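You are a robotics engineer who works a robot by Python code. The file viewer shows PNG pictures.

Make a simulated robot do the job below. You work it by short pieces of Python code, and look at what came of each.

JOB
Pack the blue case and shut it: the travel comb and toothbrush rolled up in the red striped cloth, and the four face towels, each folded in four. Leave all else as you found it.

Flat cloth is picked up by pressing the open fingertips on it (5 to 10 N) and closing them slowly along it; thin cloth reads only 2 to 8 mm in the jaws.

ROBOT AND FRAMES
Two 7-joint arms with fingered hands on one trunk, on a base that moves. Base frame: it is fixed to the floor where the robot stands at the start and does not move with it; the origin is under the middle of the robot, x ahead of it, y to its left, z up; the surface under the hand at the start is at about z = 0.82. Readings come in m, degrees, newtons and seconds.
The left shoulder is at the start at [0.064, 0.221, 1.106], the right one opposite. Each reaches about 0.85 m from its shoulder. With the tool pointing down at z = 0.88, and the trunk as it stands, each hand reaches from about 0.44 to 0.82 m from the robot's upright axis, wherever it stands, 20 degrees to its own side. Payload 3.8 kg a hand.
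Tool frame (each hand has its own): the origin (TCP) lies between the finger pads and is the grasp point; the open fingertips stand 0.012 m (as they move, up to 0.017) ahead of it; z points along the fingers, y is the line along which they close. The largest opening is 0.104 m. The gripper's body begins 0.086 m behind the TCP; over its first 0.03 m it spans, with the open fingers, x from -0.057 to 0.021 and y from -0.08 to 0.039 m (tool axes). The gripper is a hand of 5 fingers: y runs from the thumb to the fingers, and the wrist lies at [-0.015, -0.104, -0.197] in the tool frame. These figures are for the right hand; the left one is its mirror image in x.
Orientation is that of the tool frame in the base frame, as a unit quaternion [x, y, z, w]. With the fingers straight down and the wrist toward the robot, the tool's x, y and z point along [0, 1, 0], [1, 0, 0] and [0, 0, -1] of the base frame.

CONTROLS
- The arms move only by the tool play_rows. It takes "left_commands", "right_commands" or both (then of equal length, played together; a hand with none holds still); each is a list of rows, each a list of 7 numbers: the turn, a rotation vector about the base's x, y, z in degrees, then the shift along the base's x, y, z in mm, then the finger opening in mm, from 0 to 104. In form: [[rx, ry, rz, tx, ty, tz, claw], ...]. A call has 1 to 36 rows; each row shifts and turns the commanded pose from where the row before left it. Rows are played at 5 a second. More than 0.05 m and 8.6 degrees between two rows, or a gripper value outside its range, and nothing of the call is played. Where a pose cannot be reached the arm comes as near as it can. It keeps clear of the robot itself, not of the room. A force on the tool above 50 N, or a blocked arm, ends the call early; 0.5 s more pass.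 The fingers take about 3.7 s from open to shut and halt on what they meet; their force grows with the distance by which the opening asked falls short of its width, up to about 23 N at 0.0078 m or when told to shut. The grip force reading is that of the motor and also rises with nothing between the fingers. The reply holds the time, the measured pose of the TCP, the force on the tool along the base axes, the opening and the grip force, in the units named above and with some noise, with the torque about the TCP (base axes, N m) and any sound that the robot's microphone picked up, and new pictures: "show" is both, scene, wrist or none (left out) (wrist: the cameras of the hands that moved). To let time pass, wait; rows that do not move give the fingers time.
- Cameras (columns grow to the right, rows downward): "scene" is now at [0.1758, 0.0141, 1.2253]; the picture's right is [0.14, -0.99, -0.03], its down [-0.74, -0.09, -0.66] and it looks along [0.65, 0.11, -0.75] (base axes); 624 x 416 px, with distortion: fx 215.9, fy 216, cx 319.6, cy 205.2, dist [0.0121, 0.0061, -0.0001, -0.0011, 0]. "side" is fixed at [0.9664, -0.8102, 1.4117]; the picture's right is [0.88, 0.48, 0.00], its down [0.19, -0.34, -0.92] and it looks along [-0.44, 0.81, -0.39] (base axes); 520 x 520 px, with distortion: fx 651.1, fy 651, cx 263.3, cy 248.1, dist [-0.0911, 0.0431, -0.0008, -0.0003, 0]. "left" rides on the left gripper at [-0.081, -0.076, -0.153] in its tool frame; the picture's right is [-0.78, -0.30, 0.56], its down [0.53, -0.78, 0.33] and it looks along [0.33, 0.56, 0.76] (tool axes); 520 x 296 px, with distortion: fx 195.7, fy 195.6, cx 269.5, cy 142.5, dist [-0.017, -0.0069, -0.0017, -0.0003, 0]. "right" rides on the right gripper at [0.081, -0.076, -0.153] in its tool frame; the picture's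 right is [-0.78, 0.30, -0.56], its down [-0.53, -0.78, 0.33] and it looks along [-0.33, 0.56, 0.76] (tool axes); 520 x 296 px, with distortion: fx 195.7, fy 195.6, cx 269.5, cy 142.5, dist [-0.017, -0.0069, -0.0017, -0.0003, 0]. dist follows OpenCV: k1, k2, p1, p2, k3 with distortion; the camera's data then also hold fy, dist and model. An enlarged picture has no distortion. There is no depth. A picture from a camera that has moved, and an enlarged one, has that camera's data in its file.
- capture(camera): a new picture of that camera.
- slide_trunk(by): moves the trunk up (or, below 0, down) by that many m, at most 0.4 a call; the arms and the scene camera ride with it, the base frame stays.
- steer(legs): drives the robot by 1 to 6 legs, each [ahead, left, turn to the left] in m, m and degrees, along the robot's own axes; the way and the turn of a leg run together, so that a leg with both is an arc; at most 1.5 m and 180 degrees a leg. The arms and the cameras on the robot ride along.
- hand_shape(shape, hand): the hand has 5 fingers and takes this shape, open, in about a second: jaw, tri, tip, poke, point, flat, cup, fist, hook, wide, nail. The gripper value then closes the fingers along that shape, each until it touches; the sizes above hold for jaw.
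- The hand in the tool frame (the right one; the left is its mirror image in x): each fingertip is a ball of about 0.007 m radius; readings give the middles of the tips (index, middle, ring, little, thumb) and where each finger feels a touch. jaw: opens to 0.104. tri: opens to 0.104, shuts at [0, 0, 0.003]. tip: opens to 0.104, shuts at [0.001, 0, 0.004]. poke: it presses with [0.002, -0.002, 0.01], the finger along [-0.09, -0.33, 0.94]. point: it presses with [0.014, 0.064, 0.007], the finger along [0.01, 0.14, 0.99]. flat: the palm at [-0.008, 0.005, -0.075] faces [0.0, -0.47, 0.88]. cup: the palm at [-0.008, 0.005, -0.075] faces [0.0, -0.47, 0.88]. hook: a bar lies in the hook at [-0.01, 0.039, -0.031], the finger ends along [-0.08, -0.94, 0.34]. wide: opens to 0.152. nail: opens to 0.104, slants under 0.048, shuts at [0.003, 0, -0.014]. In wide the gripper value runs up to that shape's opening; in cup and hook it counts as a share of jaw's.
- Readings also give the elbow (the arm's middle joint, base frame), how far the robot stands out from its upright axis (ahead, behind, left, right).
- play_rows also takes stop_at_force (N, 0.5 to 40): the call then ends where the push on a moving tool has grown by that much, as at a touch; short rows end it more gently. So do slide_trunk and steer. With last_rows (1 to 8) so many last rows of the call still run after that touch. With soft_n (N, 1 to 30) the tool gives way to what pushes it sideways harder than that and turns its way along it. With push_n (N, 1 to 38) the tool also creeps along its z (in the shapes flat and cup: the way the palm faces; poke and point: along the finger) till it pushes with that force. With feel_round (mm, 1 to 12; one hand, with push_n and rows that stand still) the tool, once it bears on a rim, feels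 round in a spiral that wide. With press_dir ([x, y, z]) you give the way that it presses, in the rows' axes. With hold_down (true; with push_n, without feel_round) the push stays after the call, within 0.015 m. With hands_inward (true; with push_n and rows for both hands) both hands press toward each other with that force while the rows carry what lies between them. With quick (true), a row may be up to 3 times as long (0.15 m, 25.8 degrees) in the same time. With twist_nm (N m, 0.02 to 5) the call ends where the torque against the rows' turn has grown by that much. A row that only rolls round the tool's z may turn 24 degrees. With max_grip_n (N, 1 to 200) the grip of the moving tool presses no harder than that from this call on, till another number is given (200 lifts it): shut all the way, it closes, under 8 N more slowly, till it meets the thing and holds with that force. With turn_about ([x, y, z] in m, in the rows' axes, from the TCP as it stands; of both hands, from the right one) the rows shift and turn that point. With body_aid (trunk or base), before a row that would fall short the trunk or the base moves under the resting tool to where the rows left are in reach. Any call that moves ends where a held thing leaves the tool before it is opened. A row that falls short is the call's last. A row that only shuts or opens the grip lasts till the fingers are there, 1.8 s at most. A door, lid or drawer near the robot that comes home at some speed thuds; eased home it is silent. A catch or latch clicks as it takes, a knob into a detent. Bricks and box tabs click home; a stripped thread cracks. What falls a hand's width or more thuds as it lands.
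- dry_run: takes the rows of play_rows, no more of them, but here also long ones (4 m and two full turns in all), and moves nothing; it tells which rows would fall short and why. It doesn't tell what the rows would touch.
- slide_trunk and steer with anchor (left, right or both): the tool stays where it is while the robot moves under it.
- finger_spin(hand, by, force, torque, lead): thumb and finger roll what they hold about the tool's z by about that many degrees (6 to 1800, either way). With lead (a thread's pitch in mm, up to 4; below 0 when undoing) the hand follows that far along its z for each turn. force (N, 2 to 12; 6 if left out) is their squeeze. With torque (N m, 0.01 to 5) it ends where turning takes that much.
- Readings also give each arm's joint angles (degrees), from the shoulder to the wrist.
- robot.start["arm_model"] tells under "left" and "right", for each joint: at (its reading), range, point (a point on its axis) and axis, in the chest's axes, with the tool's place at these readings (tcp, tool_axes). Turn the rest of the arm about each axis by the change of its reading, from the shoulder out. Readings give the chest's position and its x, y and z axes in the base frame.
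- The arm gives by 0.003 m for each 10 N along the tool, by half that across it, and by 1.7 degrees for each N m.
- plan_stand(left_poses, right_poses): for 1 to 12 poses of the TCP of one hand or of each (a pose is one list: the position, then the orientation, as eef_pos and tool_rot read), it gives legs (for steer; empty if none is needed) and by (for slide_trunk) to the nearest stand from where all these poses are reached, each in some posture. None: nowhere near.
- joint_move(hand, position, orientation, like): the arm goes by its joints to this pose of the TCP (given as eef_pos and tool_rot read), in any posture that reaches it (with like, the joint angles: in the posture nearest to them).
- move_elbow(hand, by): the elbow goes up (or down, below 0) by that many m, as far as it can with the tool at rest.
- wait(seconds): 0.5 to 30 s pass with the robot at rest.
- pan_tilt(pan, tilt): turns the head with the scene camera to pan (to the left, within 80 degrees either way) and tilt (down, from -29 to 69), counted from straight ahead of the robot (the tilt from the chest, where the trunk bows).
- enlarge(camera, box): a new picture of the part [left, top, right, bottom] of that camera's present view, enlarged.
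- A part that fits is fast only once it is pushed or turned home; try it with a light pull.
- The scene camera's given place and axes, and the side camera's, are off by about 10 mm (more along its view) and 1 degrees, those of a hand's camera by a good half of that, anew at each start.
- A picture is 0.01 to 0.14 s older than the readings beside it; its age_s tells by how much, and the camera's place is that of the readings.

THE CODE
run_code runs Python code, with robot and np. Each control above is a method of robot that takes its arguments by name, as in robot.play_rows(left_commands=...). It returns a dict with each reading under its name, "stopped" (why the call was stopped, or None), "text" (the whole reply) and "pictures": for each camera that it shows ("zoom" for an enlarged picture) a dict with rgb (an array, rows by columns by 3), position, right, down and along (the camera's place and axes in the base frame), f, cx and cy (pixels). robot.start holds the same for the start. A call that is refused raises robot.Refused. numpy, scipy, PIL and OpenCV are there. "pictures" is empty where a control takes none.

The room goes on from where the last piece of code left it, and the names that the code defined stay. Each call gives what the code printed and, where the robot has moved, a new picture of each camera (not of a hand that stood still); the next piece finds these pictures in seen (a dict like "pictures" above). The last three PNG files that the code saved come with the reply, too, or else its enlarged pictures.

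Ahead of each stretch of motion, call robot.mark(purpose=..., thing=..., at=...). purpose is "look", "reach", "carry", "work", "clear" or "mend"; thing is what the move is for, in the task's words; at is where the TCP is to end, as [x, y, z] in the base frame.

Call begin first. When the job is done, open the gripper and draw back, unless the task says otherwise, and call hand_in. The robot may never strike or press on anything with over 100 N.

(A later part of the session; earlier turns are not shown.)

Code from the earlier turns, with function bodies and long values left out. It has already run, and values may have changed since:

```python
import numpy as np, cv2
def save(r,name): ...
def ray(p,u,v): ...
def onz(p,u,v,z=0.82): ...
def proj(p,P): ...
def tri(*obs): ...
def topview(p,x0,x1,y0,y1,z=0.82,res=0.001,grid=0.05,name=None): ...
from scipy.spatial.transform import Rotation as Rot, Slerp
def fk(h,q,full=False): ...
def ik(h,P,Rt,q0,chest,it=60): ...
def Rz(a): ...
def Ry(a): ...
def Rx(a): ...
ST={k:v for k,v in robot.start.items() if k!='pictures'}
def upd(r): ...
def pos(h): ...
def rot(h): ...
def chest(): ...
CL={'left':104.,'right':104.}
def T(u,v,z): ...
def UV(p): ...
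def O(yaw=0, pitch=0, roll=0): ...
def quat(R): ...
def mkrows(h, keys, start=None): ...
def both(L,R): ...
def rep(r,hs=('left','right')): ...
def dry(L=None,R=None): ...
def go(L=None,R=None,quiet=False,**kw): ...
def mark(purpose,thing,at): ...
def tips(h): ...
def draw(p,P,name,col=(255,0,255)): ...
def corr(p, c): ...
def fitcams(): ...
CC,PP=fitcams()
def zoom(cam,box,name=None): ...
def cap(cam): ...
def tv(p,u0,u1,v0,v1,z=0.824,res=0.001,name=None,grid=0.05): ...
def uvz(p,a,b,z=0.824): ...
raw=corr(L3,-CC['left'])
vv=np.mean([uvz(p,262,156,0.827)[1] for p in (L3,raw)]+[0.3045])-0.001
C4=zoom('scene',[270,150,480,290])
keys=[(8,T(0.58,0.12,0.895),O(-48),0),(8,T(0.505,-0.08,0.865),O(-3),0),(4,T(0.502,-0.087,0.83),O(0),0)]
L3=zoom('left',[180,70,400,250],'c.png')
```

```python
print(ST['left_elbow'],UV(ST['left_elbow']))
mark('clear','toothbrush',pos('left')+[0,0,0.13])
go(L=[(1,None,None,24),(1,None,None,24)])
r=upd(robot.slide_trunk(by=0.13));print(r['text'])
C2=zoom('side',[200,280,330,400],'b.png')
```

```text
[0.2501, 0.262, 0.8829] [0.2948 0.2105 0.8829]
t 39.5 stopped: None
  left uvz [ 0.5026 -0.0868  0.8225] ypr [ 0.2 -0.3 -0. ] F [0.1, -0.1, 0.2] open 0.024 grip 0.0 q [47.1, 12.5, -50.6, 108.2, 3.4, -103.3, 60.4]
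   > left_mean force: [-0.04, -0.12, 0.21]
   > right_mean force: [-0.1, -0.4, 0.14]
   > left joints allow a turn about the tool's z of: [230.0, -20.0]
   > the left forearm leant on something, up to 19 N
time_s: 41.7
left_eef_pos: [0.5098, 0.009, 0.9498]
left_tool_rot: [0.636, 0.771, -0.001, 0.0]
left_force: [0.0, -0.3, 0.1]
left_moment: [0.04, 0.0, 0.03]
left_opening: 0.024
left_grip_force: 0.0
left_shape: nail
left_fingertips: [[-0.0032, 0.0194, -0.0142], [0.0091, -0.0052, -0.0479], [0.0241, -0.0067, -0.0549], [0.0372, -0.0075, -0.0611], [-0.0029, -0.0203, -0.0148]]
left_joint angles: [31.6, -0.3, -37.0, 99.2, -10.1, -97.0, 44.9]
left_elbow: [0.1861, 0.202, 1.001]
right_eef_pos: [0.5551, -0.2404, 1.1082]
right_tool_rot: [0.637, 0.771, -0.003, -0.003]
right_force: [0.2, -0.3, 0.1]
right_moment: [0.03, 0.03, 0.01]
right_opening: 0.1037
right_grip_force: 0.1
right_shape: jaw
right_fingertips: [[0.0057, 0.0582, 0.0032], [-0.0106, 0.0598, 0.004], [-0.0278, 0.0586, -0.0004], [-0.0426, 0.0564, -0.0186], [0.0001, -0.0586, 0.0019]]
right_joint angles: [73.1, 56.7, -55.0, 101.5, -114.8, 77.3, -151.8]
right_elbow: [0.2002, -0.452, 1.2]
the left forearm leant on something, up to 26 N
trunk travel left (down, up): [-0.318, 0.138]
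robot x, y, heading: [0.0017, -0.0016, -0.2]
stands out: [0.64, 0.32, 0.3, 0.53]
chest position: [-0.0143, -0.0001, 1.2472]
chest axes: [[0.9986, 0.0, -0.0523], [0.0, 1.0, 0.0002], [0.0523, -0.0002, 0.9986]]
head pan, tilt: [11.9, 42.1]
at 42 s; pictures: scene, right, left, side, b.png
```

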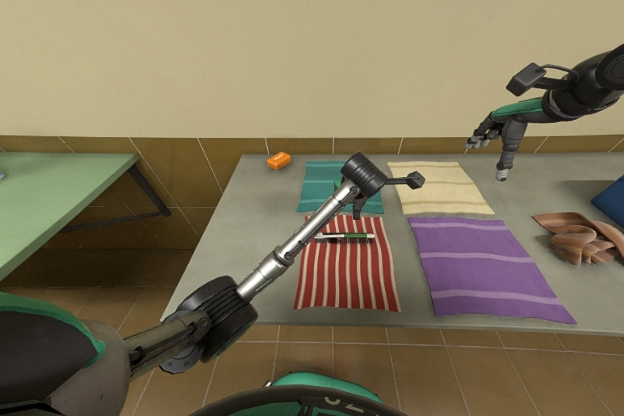

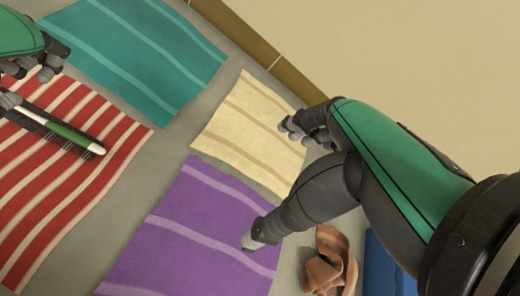

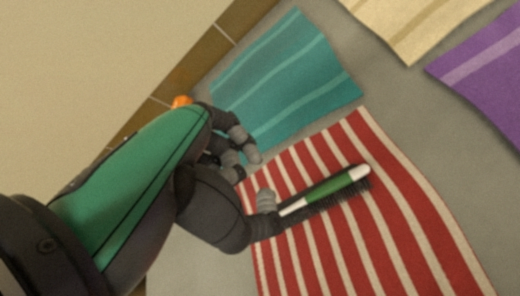

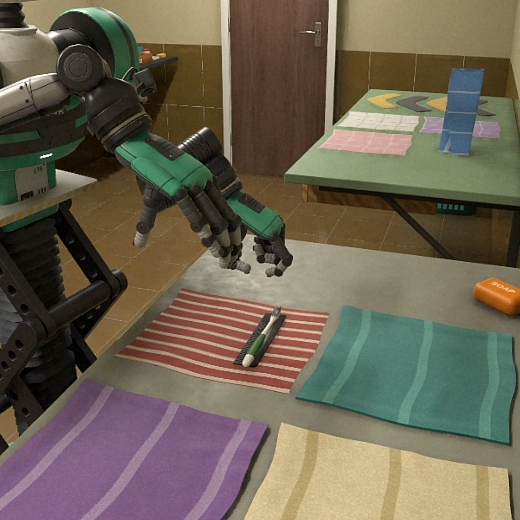

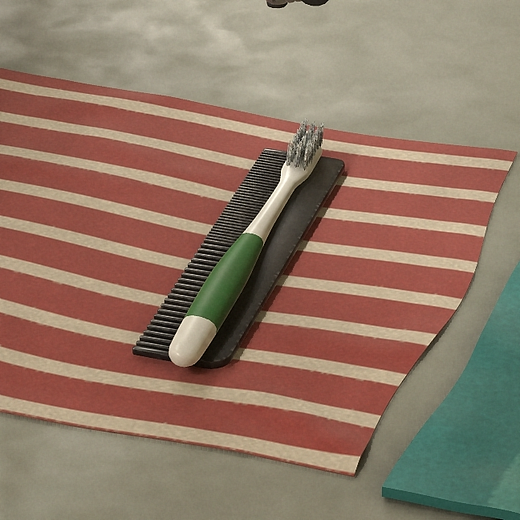

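```python
def toch(p): c=chest();return c[1]@(np.array(p)-c[0])
def elbow(h,q,ch=None):
    c=ch or chest();return c[0]+c[1].T@fk(h,q,True)[2][3]
def family(h,P,R,q0=None,ch=None,n=14,step=10):
    ch=ch or chest();q,e=ik(h,P,R,ST[h+'_joint angles'] if q0 is None else q0,ch,200)
    out=[(q,e)]
    for sg in(1,-1):
        qq=q.copy();prev=None
        for k in range(n):
            p,r,pts,axs=fk(h,qq,True);J=np.r_[np.cross(axs,p-pts).T,0.2*axs.T]
            nv=np.linalg.svd(J)[2][-1]
            if prev is None: nv=nv*sg*np.sign(nv[6])
            elif nv@prev<0:nv=-nv
            prev=nv
            q2,e=ik(h,P,R,qq+nv*step*1.5,ch)
            if e>1e-3 or np.abs(q2-qq).max()<2:break
            qq=q2
            if sg>0:out.append((qq,e))
            else:out.insert(0,(qq,e))
    return out
def simpath(h,keys,q0=None,ch=None,start=None,verbose=True):
    ch=ch or chest();q=np.array(ST[h+'_joint angles'] if q0 is None else q0,float)
    p,R,_=start or (pos(h),rot(h),0);ez=9;em=0
    for row in mkrows(h,keys,start):
        p=p+np.array(row[3:6])/1000;R=Rot.from_rotvec(row[:3],degrees=True).as_matrix()@R
        q,e=ik(h,p,R,q,ch);em=max(em,e);ez=min(ez,elbow(h,q,ch)[2])
    if verbose:print(h,'max err %.4f lowest elbow %.3f'%(em,ez),q.round(0),UV(elbow(h,q,ch)))
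    return q
for q,e in family('right',T(0.565,-0.178,0.88),O(12)):print(q.round(0),round(e,4),UV(elbow('right',q)))
for q,e in family('left',T(0.565,0.035,0.88),O(-12)):print(q.round(0),round(e,4),UV(elbow('left',q)))
for q,e in family('right',T(0.32,-0.178,0.835),O(12)):print(q.round(0),round(e,4),UV(elbow('right',q)))
for q,e in family('left',T(0.32,0.04,0.835),O(-12)):print(q.round(0),round(e,4),UV(elbow('left',q)))
```

```text
[  39.   16.  -36.   81. -154.   66. -170.] 0.0 [ 0.1571 -0.3181  1.0291]
[  42.   18.  -41.   81. -151.   65. -167.] 0.0001 [ 0.1604 -0.331   1.0381]
[  47.   23.  -50.   81. -145.   61. -161.] 0.0 [ 0.1682 -0.354   1.0592]
[  53.   27.  -60.   81. -140.   58. -155.] 0.0 [ 0.1767 -0.3718  1.0829]
[  60.   30.  -70.   81. -136.   54. -150.] 0.0 [ 0.1857 -0.3846  1.1082]
[  67.   32.  -81.   81. -131.   50. -145.] 0.0 [ 0.1949 -0.3926  1.1343]
[  74.   32.  -92.   81. -127.   45. -140.] 0.0 [ 0.2043 -0.396   1.1609]
[  82.   31. -102.   81. -124.   41. -135.] 0.0 [ 0.2136 -0.3948  1.1878]
[  89.   29. -113.   81. -120.   36. -130.] 0.0 [ 0.2229 -0.389   1.2147]
[  96.   26. -123.   81. -117.   31. -125.] 0.0001 [ 0.232  -0.3781  1.2413]
[ 101.   22. -133.   81. -114.   25. -120.] 0.0001 [ 0.2406 -0.3619  1.2666]
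[ 107.   17. -142.   81. -111.   19. -113.] 0.0001 [ 0.2482 -0.3406  1.2896]
[ 108.   15. -145.   81. -111.   17. -110.] 0.0 [ 0.2505 -0.3324  1.2965]
[ 19. -21.   6.  97. -17. -74. -10.] 0.0 [0.1492 0.0933 0.9902]
[ 19. -16.   3.  97. -14. -75.  -6.] 0.0 [0.1533 0.1136 0.983 ]
[ 19.  -8.  -4.  97.  -8. -76.   2.] 0.0001 [0.1636 0.1524 0.975 ]
[ 20.   1. -11.  97.  -2. -77.  10.] 0.0001 [0.177  0.1911 0.9744]
[ 22.   9. -18.  97.   4. -77.  18.] 0.0001 [0.1927 0.2279 0.981 ]
[ 25.  17. -26.  97.  10. -76.  26.] 0.0001 [0.21   0.2613 0.9942]
[ 30.  25. -34.  97.  15. -74.  34.] 0.0001 [0.2279 0.2897 1.013 ]
[ 35.  31. -42.  97.  20. -72.  41.] 0.0001 [0.2455 0.3126 1.0358]
[ 41.  36. -52.  97.  25. -70.  47.] 0.0001 [0.2621 0.3296 1.0609]
[ 49.  40. -61.  97.  29. -67.  53.] 0.0001 [0.2771 0.3411 1.087 ]
[ 57.  42. -72.  97.  32. -64.  59.] 0.0 [0.2906 0.3479 1.1133]
[ 65.  44. -82.  97.  35. -61.  64.] 0.0 [0.3025 0.3505 1.1395]
[ 73.  44. -92.  97.  38. -58.  69.] 0.0 [0.3132 0.3495 1.1656]
[  81.   43. -103.   97.   41.  -54.   74.] 0.0 [0.3226 0.3448 1.1921]
[  89.   41. -113.   97.   43.  -50.   79.] 0.0 [0.331  0.3363 1.219 ]
[  97.   38. -123.   97.   45.  -46.   85.] 0.0001 [0.3379 0.3234 1.2464]
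[ 104.   34. -133.   97.   47.  -42.   91.] 0.0001 [0.3431 0.3054 1.2738]
[ 110.   28. -142.   97.   48.  -37.   99.] 0.0001 [0.346  0.2823 1.3   ]
[ 112.   26. -145.   97.   48.  -35.  102.] 0.0 [0.3464 0.2726 1.309 ]
[  32.   60.  -70.  129. -162.   57. -126.] 0.0046 [ 0.03   -0.4733  1.1008]
[-37. -21. -16. 135. -23. -60.  -6.] 0.0 [-0.1037  0.1303  1.0206]
[-34. -13. -18. 135. -23. -63.   3.] 0.0 [-0.0937  0.1689  1.0032]
[-31.  -3. -21. 135. -22. -67.  13.] 0.0 [-0.0748  0.2143  0.988 ]
[-27.   7. -24. 135. -20. -70.  22.] 0.0 [-0.0487  0.2578  0.9792]
[-22.  16. -28. 135. -18. -73.  31.] 0.0001 [-0.0169  0.2973  0.9771]
[-17.  25. -33. 135. -15. -75.  40.] 0.0001 [0.0187 0.3313 0.9814]
[-11.  33. -39. 134. -12. -77.  49.] 0.0 [0.056  0.3584 0.9911]
[ -3.  39. -45. 135.  -9. -79.  57.] 0.0001 [0.0926 0.3785 1.0049]
[  5.  44. -53. 135.  -7. -80.  65.] 0.0001 [0.1266 0.3918 1.0212]
[ 14.  48. -62. 135.  -4. -81.  71.] 0.0001 [0.1573 0.3995 1.0385]
[ 23.  51. -71. 135.  -2. -81.  78.] 0.0 [0.1848 0.4029 1.0563]
[ 33.  53. -81. 135.   1. -81.  83.] 0.0 [0.2095 0.4029 1.0743]
[ 43.  53. -90. 135.   3. -81.  89.] 0.0 [0.2324 0.4    1.0927]
[  53.   53. -100.  135.    5.  -80.   94.] 0.0 [0.254  0.3943 1.112 ]
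[  63.   51. -109.  135.    7.  -80.  100.] 0.0 [0.2748 0.3854 1.1328]
[  72.   48. -118.  135.    9.  -79.  106.] 0.0 [0.295  0.3727 1.1556]
[  81.   44. -127.  135.   12.  -78.  113.] 0.0001 [0.3144 0.3551 1.1808]
[  89.   39. -135.  135.   14.  -76.  120.] 0.0001 [0.3318 0.3317 1.2085]
[  96.   32. -142.  135.   17.  -74.  128.] 0.0001 [0.3457 0.3016 1.2377]
[ 100.   28. -145.  135.   18.  -72.  133.] 0.0 [0.351  0.2833 1.2531]
at 42 s; pictures: none, as the robot has not moved
```

```python
def jm(h,P,R,like):
    r=upd(robot.joint_move(hand=h,position=[float(x) for x in P],orientation=quat(R),like=[float(x) for x in like]));rep(r,[h]);print('   elbow',UV(ST[h+'_elbow']));return r
def shape(h,s):
    r=upd(robot.hand_shape(shape=s,hand=h));CL[h]=104.
mark('reach','red striped cloth',T(0.565,0.045,0.93))
shape('left','jaw')
jm('left',T(0.565,0.045,0.93),O(-12),(37,31,-44,100,20,-80,41))
mark('reach','red striped cloth',T(0.56,-0.22,0.95))
jm('right',T(0.56,-0.22,0.95),O(12),(48,25,-50,86,34,-72,18))
```

```text
t 44.3 stopped: None
  left uvz [0.5651 0.045  0.93  ] ypr [-11.9  -0.2   0. ] F [0.1, -0.3, 0.3] open 0.0979 grip 0.1 q [37.2, 32.3, -38.7, 102.1, 23.7, -78.7, 38.7]
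   elbow [0.2536 0.3201 1.046 ]
t 49.0 stopped: None
  right uvz [ 0.5605 -0.2198  0.9497] ypr [11.9  0.1  0.1] F [0.2, -0.2, 0.0] open 0.1037 grip 0.0 q [49.1, 28.1, -43.0, 87.5, 40.3, -70.3, 14.8]
   elbow [ 0.1641 -0.3784  1.0749]
at 49 s; pictures: scene, right, left, side
```

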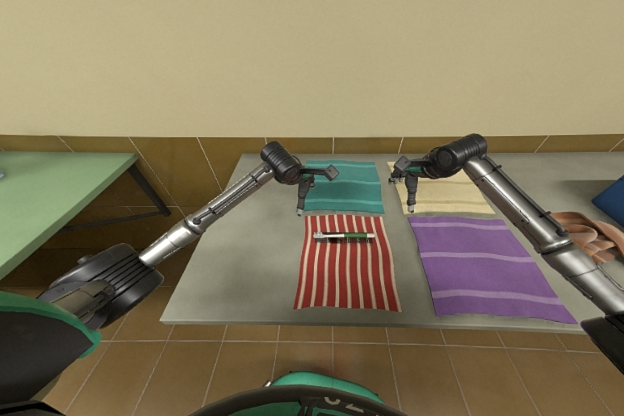

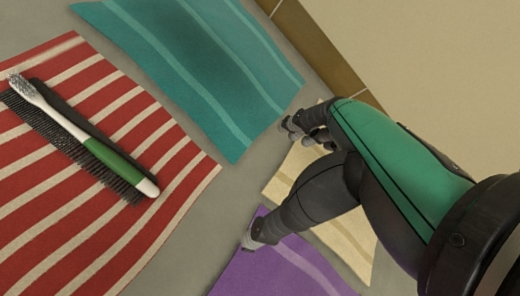

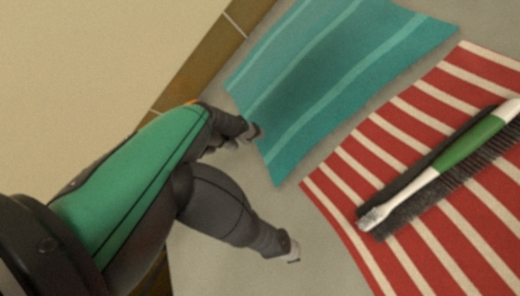

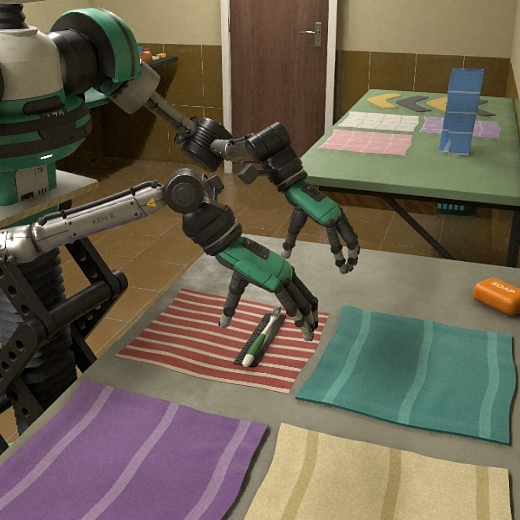

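```python
for zc in (0.823,):
    print([uvz(corr(seen['left'],CC['left']),*q,zc) for q in [(300,183),(328,157),(460,40),(273,185)]])
    print([uvz(corr(seen['right'],CC['right']),*q,zc) for q in [(222,167),(190,138),(76,31),(233,165)]])
pl=T(0.568,0.036,0.845);pr=T(0.563,-0.178,0.845)
mark('reach','red striped cloth',pl)
Lk=[(7,pl,O(-12),34)];Rk=[(4,T(0.563,-0.185,0.885),O(12),60),(3,pr,O(12),34)]
dry(Lk,Rk)
r=go(Lk+[(3,None,None,34)],Rk+[(3,None,None,34)])
print(ST['left_fingertips'],ST['right_fingertips'])
L3=zoom('left',[180,70,400,250],'a.png');R3=zoom('right',[120,70,340,250],'b.png')
```

```text
[array([0.5911, 0.0532, 0.823 ]), array([ 0.5929, -0.0011,  0.823 ]), array([ 0.5922, -0.2094,  0.823 ]), array([0.6182, 0.091 , 0.823 ])]
[array([ 0.593 , -0.1981,  0.823 ]), array([ 0.5942, -0.1355,  0.823 ]), array([0.5993, 0.0592, 0.823 ]), array([ 0.6076, -0.2095,  0.823 ])]
every row is in reach
left fingertips at the last pose, as now bent (base frame): [[0.606, 0.134, 0.841], [0.61, 0.151, 0.841], [0.61, 0.168, 0.845], [0.609, 0.183, 0.865], [0.491, 0.143, 0.844]]
right fingertips at the last pose, as now bent (base frame): [[0.637, -0.041, 0.842], [0.645, -0.057, 0.841], [0.651, -0.071, 0.845], [0.655, -0.087, 0.864], [0.532, -0.093, 0.843]]
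t 51.4 stopped: None
  left uvz [0.5681 0.0363 0.8448] ypr [-11.9  -0.   -0.2] F [0.0, -0.2, 0.5] open 0.0336 grip 0.0 q [32.6, 28.8, -41.9, 92.6, 17.6, -67.5, 39.8]
  right uvz [ 0.5624 -0.1775  0.8452] ypr [11.9  0.1  0.1] F [0.3, -0.2, 0.4] open 0.0298 grip 0.1 q [43.0, 21.0, -48.0, 77.6, 31.6, -58.2, 16.8]
   > left_mean force: [-0.08, -0.11, 0.15]
   > right_mean force: [0.26, -0.22, 0.25]
   > left joints allow a turn about the tool's z of: [110.0, -110.0]
   > right joints allow a turn about the tool's z of: [100.0, -70.0]
[[-0.0052, 0.0251, 0.0037], [0.0112, 0.0239, 0.0042], [0.0285, 0.0251, 0.0005], [0.0435, 0.0266, -0.0117], [0.0002, -0.0246, 0.0026]] [[0.0061, 0.0188, 0.0033], [-0.0101, 0.0237, 0.0041], [-0.0276, 0.0256, -0.0005], [-0.043, 0.0267, -0.0119], [0.0014, -0.0159, 0.0009]]
at 51 s; pictures: scene, right, left, side, a.png, b.png
```

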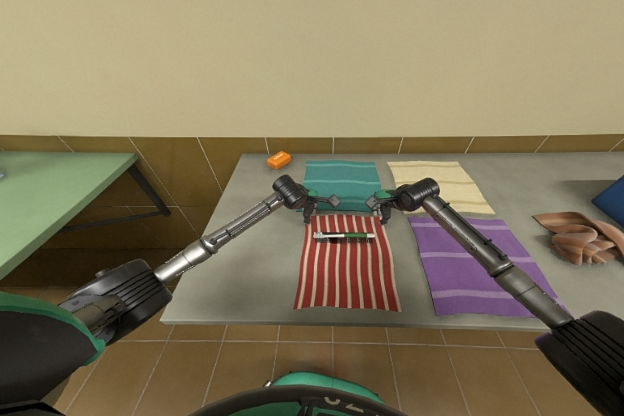

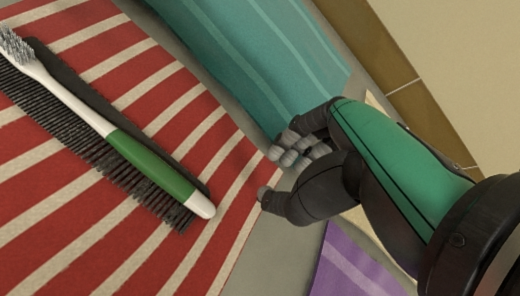

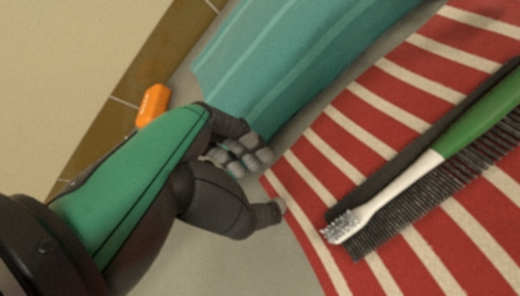

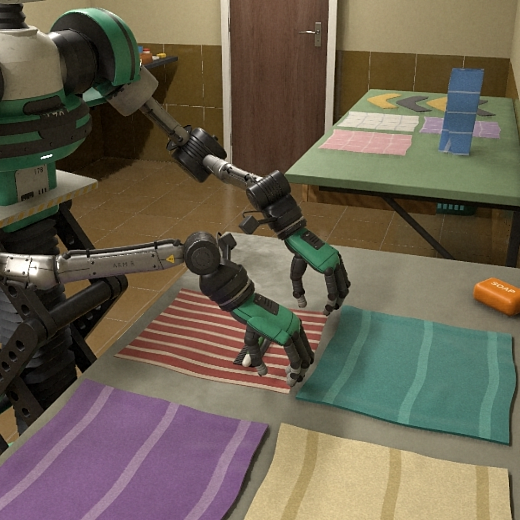

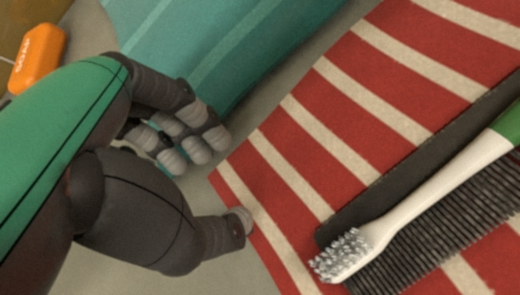

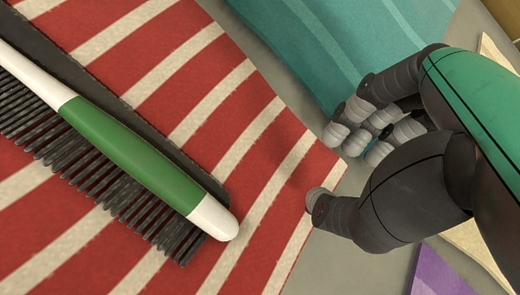

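```python
pl=T(0.568,0.035,0.8355);pr=T(0.566,-0.177,0.8355)
mark('reach','red striped cloth',pl)
go([(2,pl,O(-12),38)],[(2,pr,O(12),38)],quiet=True)
r=go([(7,None,None,38)],[(7,None,None,38)],push_n=6,max_grip_n=200)
print(ST['left_fingertips'],ST['right_fingertips'])
yl=rot('left')[:,1];yr=rot('right')[:,1]
r=go([(7,pos('left')-yl*0.015,None,6),(1,pos('left')-yl*0.017,None,0),(2,None,None,0)],[(7,pos('right')-yr*0.015,None,6),(1,pos('right')-yr*0.017,None,0),(2,None,None,0)],push_n=6)
L3=zoom('left',[180,70,400,250],'a.png');R3=zoom('right',[120,70,340,250],'b.png');C2=zoom('side',[200,280,360,420],'c.png')
```

```text
t 54.0 stopped: None
  left uvz [0.568  0.0348 0.8324] ypr [-11.9  -0.1  -0.1] F [-0.1, 1.1, 5.3] open 0.0387 grip 0.1 q [32.1, 28.1, -42.3, 90.7, 16.7, -65.7, 39.9]
  right uvz [ 0.5664 -0.1769  0.8321] ypr [12.4  0.   0. ] F [-0.4, -0.4, 6.7] open 0.0374 grip 0.0 q [43.2, 19.7, -48.3, 74.0, 31.9, -55.8, 15.1]
   > left_mean force: [-0.01, 0.46, 4.35]
   > left_touch: [[-0.0105, 0.0274, 0.0122], -, -, -, -]
   > right_mean force: [-0.12, -0.34, 4.65]
   > right_touch: [-, -, -, -, [0.0032, -0.0306, 0.0121]]
   > left joints allow a turn about the tool's z of: [110.0, -110.0]
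   > right joints allow a turn about the tool's z of: [90.0, -60.0]
[[-0.007, 0.026, 0.0038], [0.0111, 0.0255, 0.0041], [0.0281, 0.0267, 0.0], [0.0424, 0.0292, -0.0121], [0.0005, -0.0267, 0.0027]] [[0.0059, 0.0262, 0.0044], [-0.0111, 0.0252, 0.0045], [-0.027, 0.0266, 0.0004], [-0.0424, 0.0286, -0.0129], [0.0002, -0.0264, 0.0029]]
t 56.5 stopped: None
  left uvz [0.5509 0.0372 0.8329] ypr [-11.9  -0.2  -0.2] F [2.2, -1.4, 5.9] open 0.0 grip 0.1 q [29.5, 29.7, -42.1, 95.1, 15.6, -66.8, 41.5]
  right uvz [ 0.5509 -0.1804  0.8317] ypr [12.3 -0.5 -0.2] F [3.0, 0.9, 7.0] open 0.007 grip 23.2 q [40.4, 22.4, -47.9, 79.4, 30.5, -56.3, 17.0]
   > left_mean force: [2.46, 0.0, 7.47]
   > left_touch: [[-0.0099, 0.0094, 0.0123], -, -, -, -]
   > right_mean force: [3.15, 0.0, 7.0]
   > right_touch: [[0.0107, 0.0137, 0.0124], -, -, -, -]
   > left joints allow a turn about the tool's z of: [120.0, -120.0]
   > right joints allow a turn about the tool's z of: [100.0, -70.0]
at 57 s; pictures: scene, right, left, side, a.png, b.png, c.png
```

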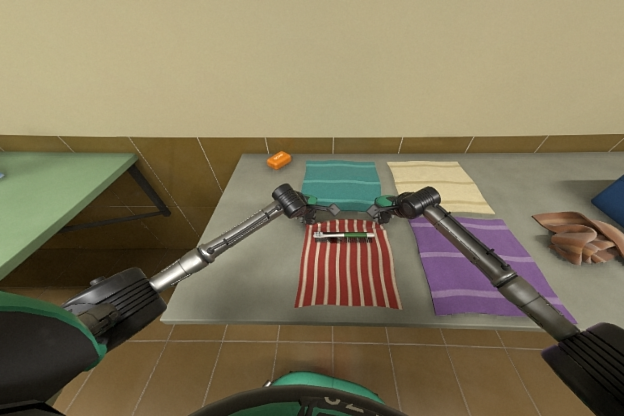

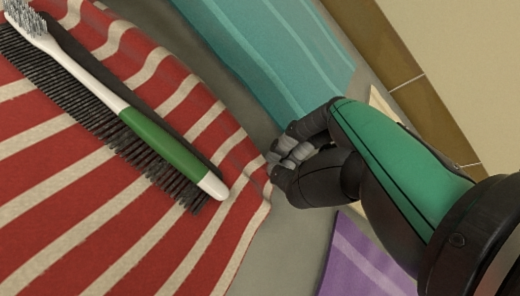

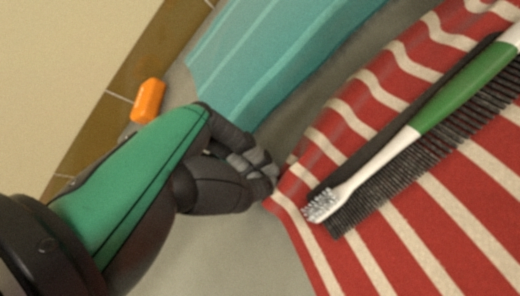

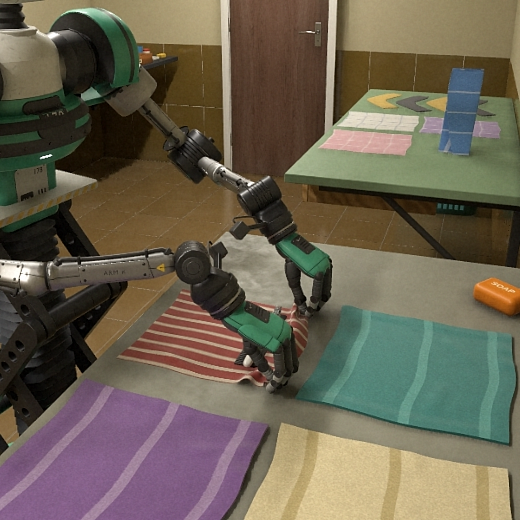

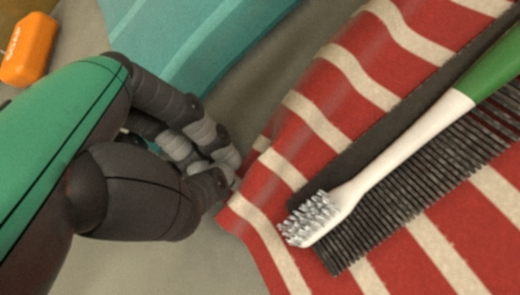

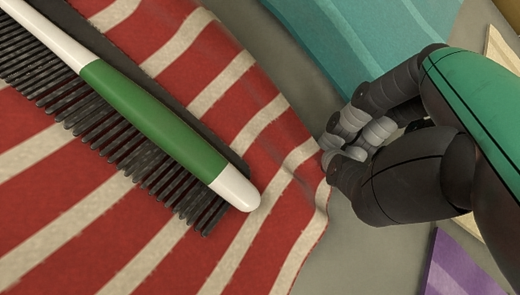

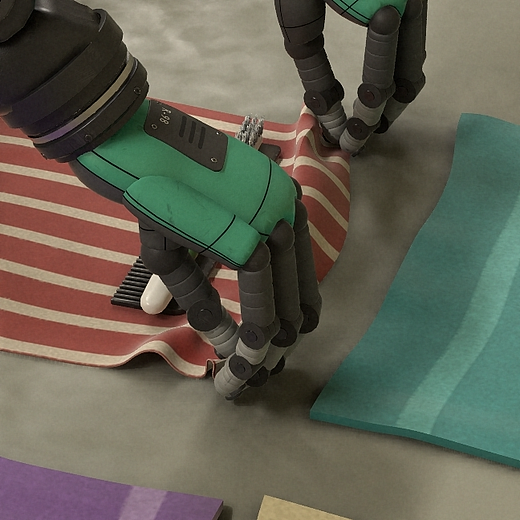

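```python
print(ST['left_fingertips'],ST['right_fingertips'])
R3=zoom('right',[225,125,315,215],'a.png');C2=zoom('side',[225,345,305,405],'b.png');C4=zoom('scene',[285,195,425,320])
_=tv(C4,0.27,0.65,-0.25,0.12,z=0.825,res=0.0006,name='c.png',grid=0.02)
```

```text
[[-0.0058, 0.0099, 0.0044], [0.0109, 0.005, 0.003], [0.0277, 0.001, 0.0006], [0.0432, 0.0027, -0.0122], [0.0, -0.0014, 0.0023]] [[0.0069, 0.0134, 0.0035], [-0.011, 0.0098, 0.0033], [-0.027, 0.0075, 0.0002], [-0.0437, 0.0083, -0.0123], [0.002, 0.0045, -0.0017]]
at 60 s; pictures: a.png, b.png, c.png
```

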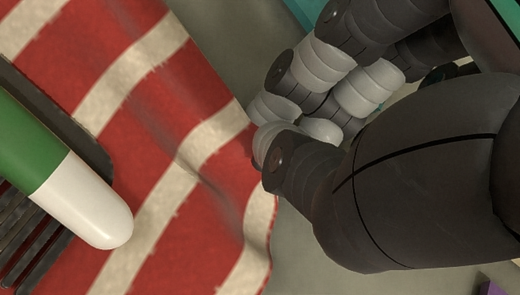

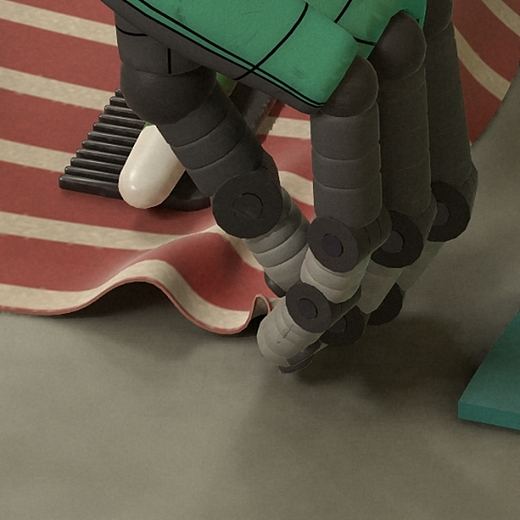

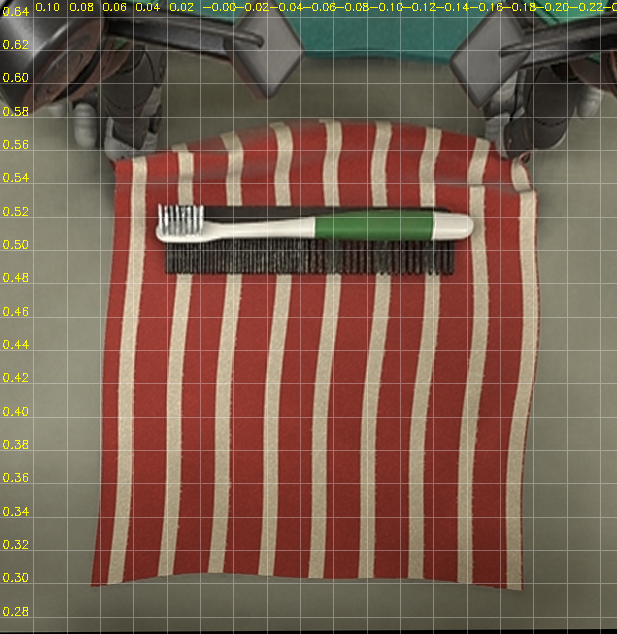

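```python
mark('mend','red striped cloth',T(0.555,0.03,0.86))
r=go([(2,T(0.556,0.037,0.853),O(-12),12),(3,T(0.556,0.032,0.86),O(-12,-3),42),(2,None,None,42)])
L3=zoom('left',[180,70,400,250],'a.png');C2=zoom('side',[240,270,360,380],'b.png');C4=zoom('scene',[285,195,425,320])
_=tv(C4,0.42,0.65,-0.25,0.12,z=0.825,res=0.0005,name='c.png',grid=0.02)
```

```text
t 62.1 stopped: None
  left uvz [0.5556 0.0327 0.8567] ypr [-12.1  -2.9   0.4] F [0.1, 0.0, 0.1] open 0.039 grip 0.1 q [30.1, 30.0, -41.7, 98.1, 13.9, -68.2, 42.1]
   > left_mean force: [0.14, -0.06, 0.14]
   > right_mean force: [-0.87, 2.0, 8.05]
   > right_touch: [[0.0078, 0.0139, 0.0128], -, -, -, -]
   > left joints allow a turn about the tool's z of: [130.0, -130.0]
at 62 s; pictures: scene, left, side, a.png, b.png, c.png
```

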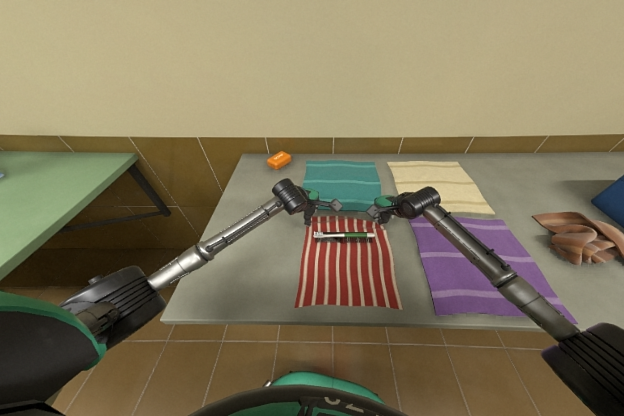

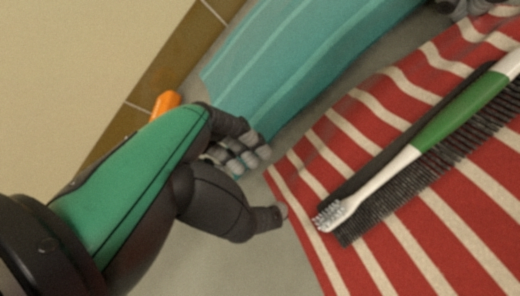

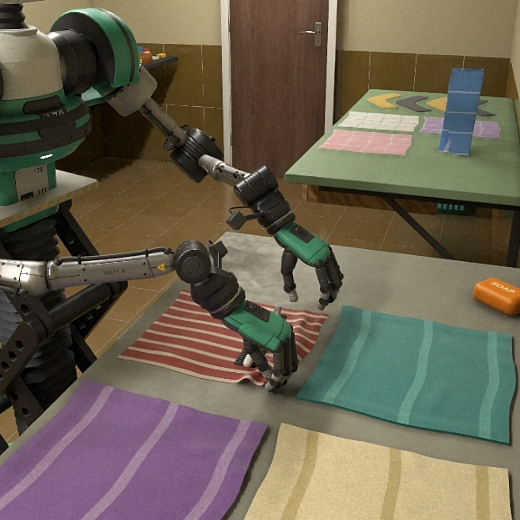

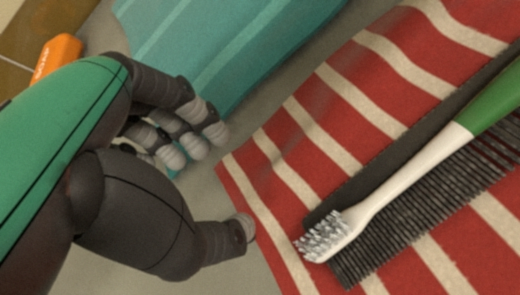

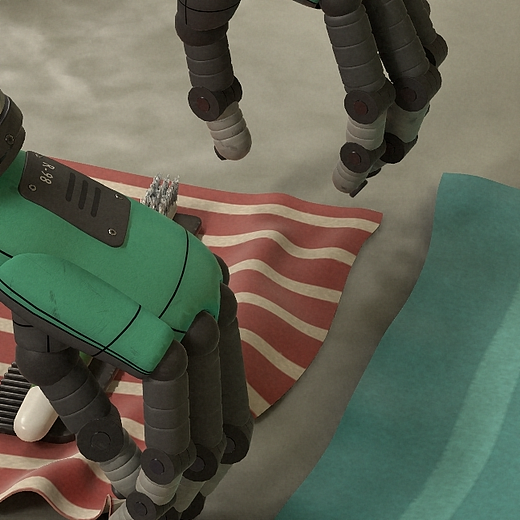

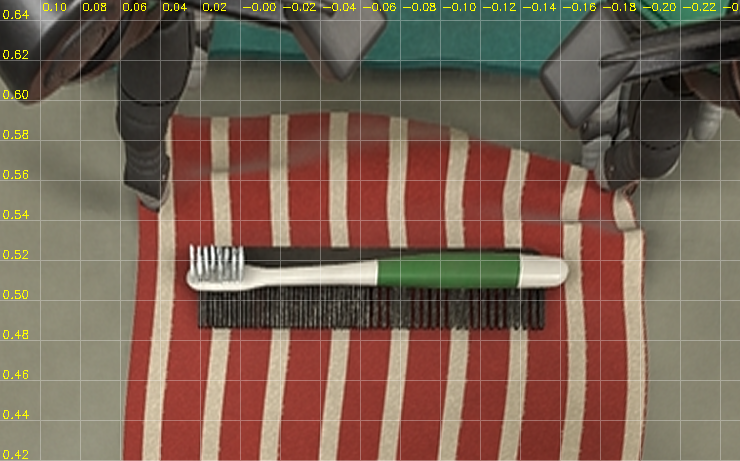

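```python
pl=T(0.562,0.026,0.8355)
mark('mend','red striped cloth',pl)
go([(3,pl,O(-12,-2.5),38)],quiet=True)
r=go([(6,None,None,38)],push_n=8)
print(ST['left_fingertips'])
r=go([(7,None,None,6),(1,None,None,0),(2,None,None,0)],push_n=8)
print(ST['left_fingertips'])
L3=zoom('left',[180,70,400,250],'a.png');C2=zoom('side',[240,270,360,380],'b.png')
```

```text
t 64.9 stopped: None
  left uvz [0.5618 0.0263 0.8338] ypr [-12.1  -2.3   0.2] F [-1.0, 1.0, 6.8] open 0.0371 grip 0.0 q [30.5, 27.6, -42.5, 92.8, 13.0, -65.1, 41.7]
   > left_mean force: [-0.99, 0.33, 6.84]
   > left_touch: [-, -, -, -, [-0.003, -0.0309, 0.0119]]
   > right_mean force: [0.22, 2.25, 7.46]
   > right_touch: [[0.0088, 0.0139, 0.0115], -, -, -, -]
   > left joints allow a turn about the tool's z of: [120.0, -120.0]
[[-0.0061, 0.0253, 0.0044], [0.0117, 0.0261, 0.0037], [0.0277, 0.0272, 0.0002], [0.043, 0.028, -0.0118], [-0.0003, -0.0269, 0.0032]]
t 69.0 stopped: None
  left uvz [0.5619 0.0247 0.8315] ypr [-12.1  -2.8  -0.3] F [-1.2, -0.5, 9.1] open 0.0074 grip 22.7 q [30.1, 27.5, -42.5, 92.5, 12.7, -64.1, 41.9]
   > left_mean force: [-0.12, 0.27, 7.47]
   > left_touch: [[-0.0091, 0.0135, 0.011], -, -, -, -]
   > right_mean force: [0.19, 2.28, 7.53]
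   > right_touch: [[0.008, 0.0134, 0.0119], -, -, -, -]
   > left joints allow a turn about the tool's z of: [120.0, -120.0]
[[-0.0052, 0.0118, 0.0034], [0.0112, 0.0068, 0.0023], [0.0277, 0.0077, 0.0002], [0.0429, 0.0093, -0.0117], [-0.0005, -0.0002, -0.0013]]
at 69 s; pictures: scene, left, side, a.png, b.png
```

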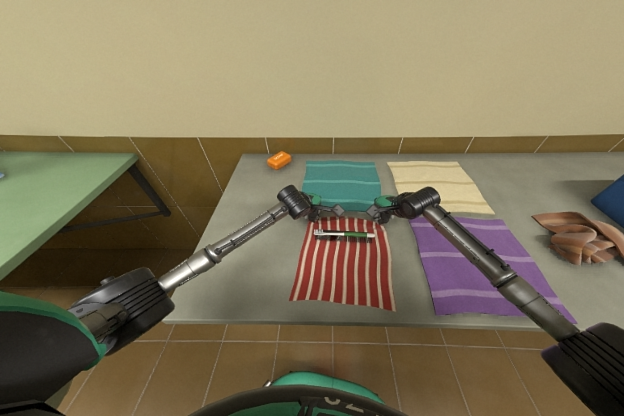

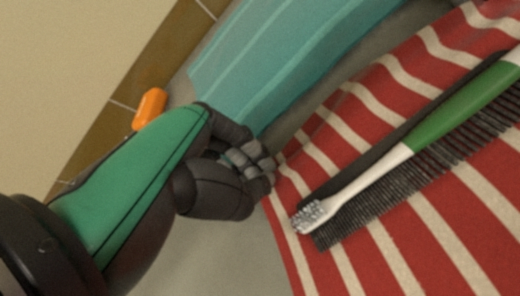

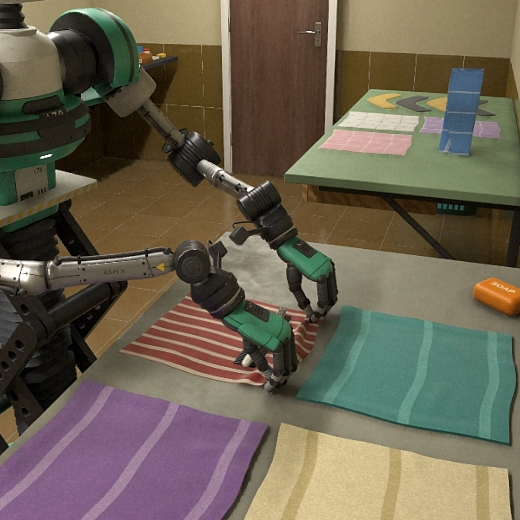

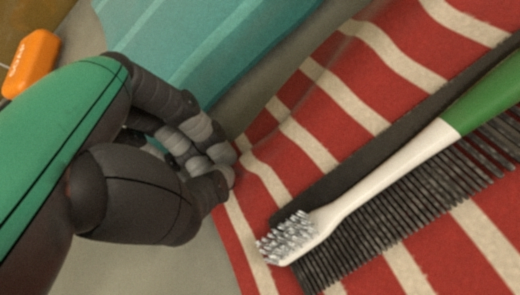

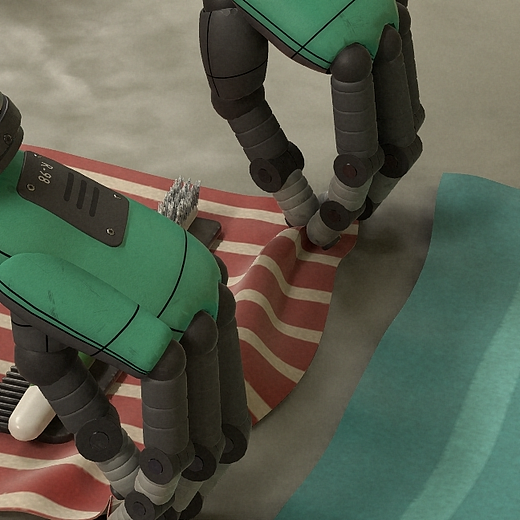

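```python
mark('work','red striped cloth',T(0.55,0.025,0.865))
r=go([(4,T(0.555,0.025,0.865),O(-12,-12),0)],[(4,T(0.545,-0.180,0.865),O(12,-12),0)])
C2=zoom('side',[200,260,360,420],'b.png');C4=zoom('scene',[285,195,425,320],'a.png')
_=tv(C4,0.27,0.65,-0.25,0.12,z=0.825,res=0.0006,name='c.png',grid=0.02)
```

```text
t 70.6 stopped: None
  left uvz [0.5562 0.0259 0.8612] ypr [-11.9 -11.6   0. ] F [-0.2, -0.2, 0.3] open 0.0042 grip 23.1 q [25.2, 30.8, -41.5, 102.3, 3.8, -62.1, 47.3]
  right uvz [ 0.5449 -0.1822  0.8606] ypr [ 12.  -11.4  -0.1] F [0.3, 0.1, 0.2] open 0.0032 grip 22.5 q [33.7, 28.1, -45.0, 91.5, 23.9, -49.5, 22.4]
   > left joints allow a turn about the tool's z of: [200.0, -170.0]
   > right joints allow a turn about the tool's z of: [140.0, -110.0]
at 71 s; pictures: scene, right, left, side, b.png, a.png, c.png
```

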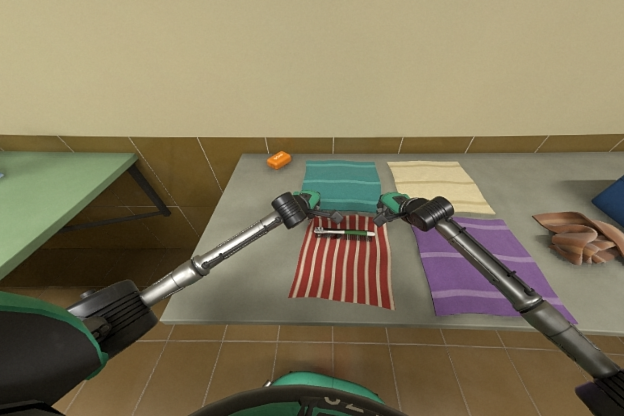

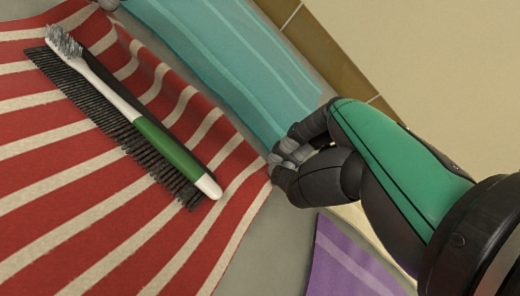

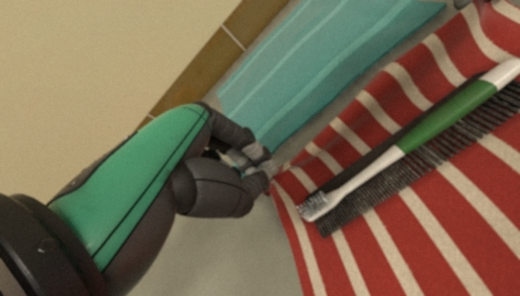

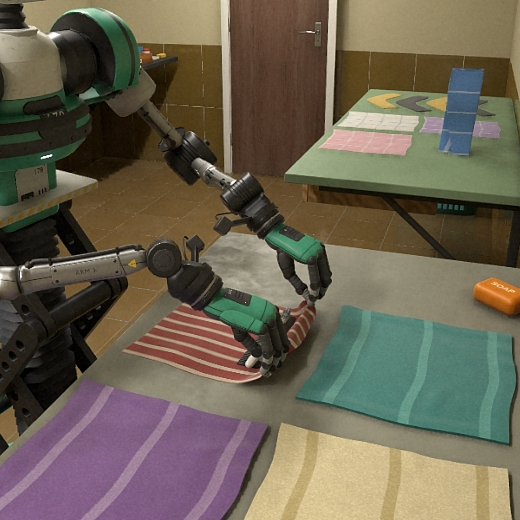

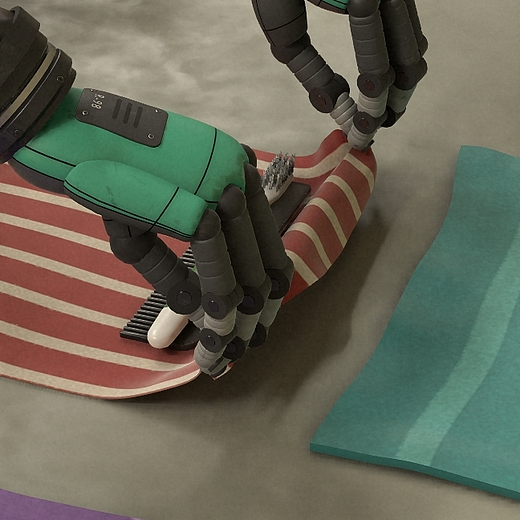

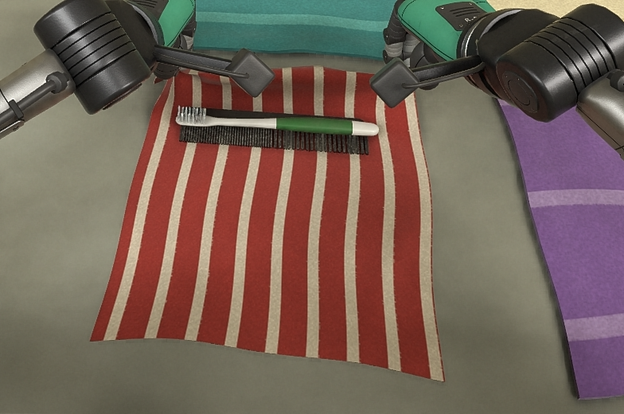

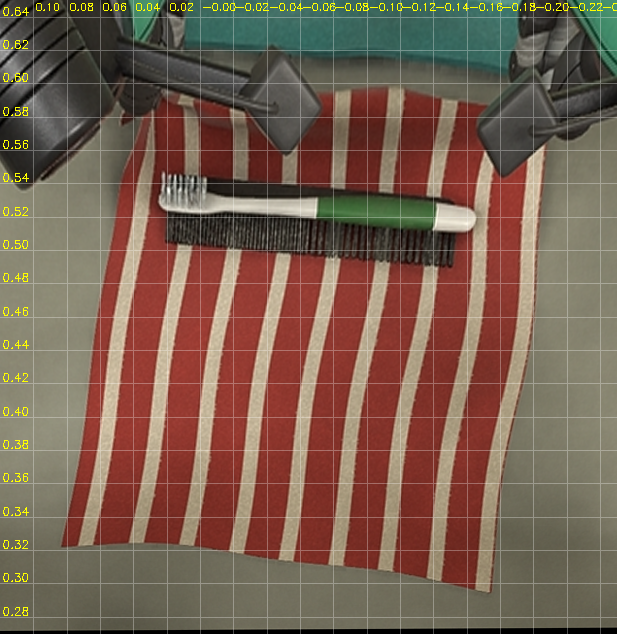

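```python
mark('work','red striped cloth',T(0.505,0.032,0.858))
Lk=[(3,T(0.532,0.029,0.868),O(-12,-22),0),(3,T(0.505,0.034,0.862),O(-12,-32),0)]
Rk=[(3,T(0.517,-0.183,0.872),O(12,-22),0),(3,T(0.487,-0.183,0.862),O(12,-32),0)]
dry(Lk,Rk);simpath('left',Lk);simpath('right',Rk)
r=go(Lk,Rk)
C2=zoom('side',[190,260,350,420],'b.png');C4=zoom('scene',[285,195,425,320],'a.png');L3=zoom('left',[200,30,520,290],'c.png')
```

```text
every row is in reach
left fingertips at the last pose, as now bent (base frame): [[0.498, 0.12, 0.863], [0.496, 0.138, 0.862], [0.494, 0.156, 0.864], [0.49, 0.171, 0.875], [0.492, 0.127, 0.865]]
right fingertips at the last pose, as now bent (base frame): [[0.523, -0.08, 0.865], [0.526, -0.095, 0.863], [0.526, -0.112, 0.864], [0.528, -0.129, 0.875], [0.515, -0.087, 0.865]]
left max err 0.0000 lowest elbow 0.995 [  5.  35. -40. 113. -33. -49.  69.] [0.1255 0.3544 0.9946]
right max err 0.0000 lowest elbow 0.994 [  8.  33. -34. 107.  -3. -26.  35.] [ 0.0017 -0.3731  0.9937]
t 72.7 stopped: None
  left uvz [0.5038 0.0336 0.861 ] ypr [-12.  -31.8   0.1] F [0.2, -1.6, 0.0] open 0.0038 grip 23.0 q [5.6, 35.0, -40.7, 113.4, -32.8, -49.0, 68.9]
  right uvz [ 0.4871 -0.1827  0.8614] ypr [ 11.6 -32.2   0.5] F [-0.1, 1.4, -0.4] open 0.0032 grip 22.7 q [7.6, 32.5, -33.8, 106.7, -2.4, -26.0, 34.6]
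   > left joints allow a turn about the tool's z of: [80.0, -80.0]
   > right joints allow a turn about the tool's z of: [40.0, -310.0]
at 73 s; pictures: scene, right, left, side, b.png, a.png, c.png
```

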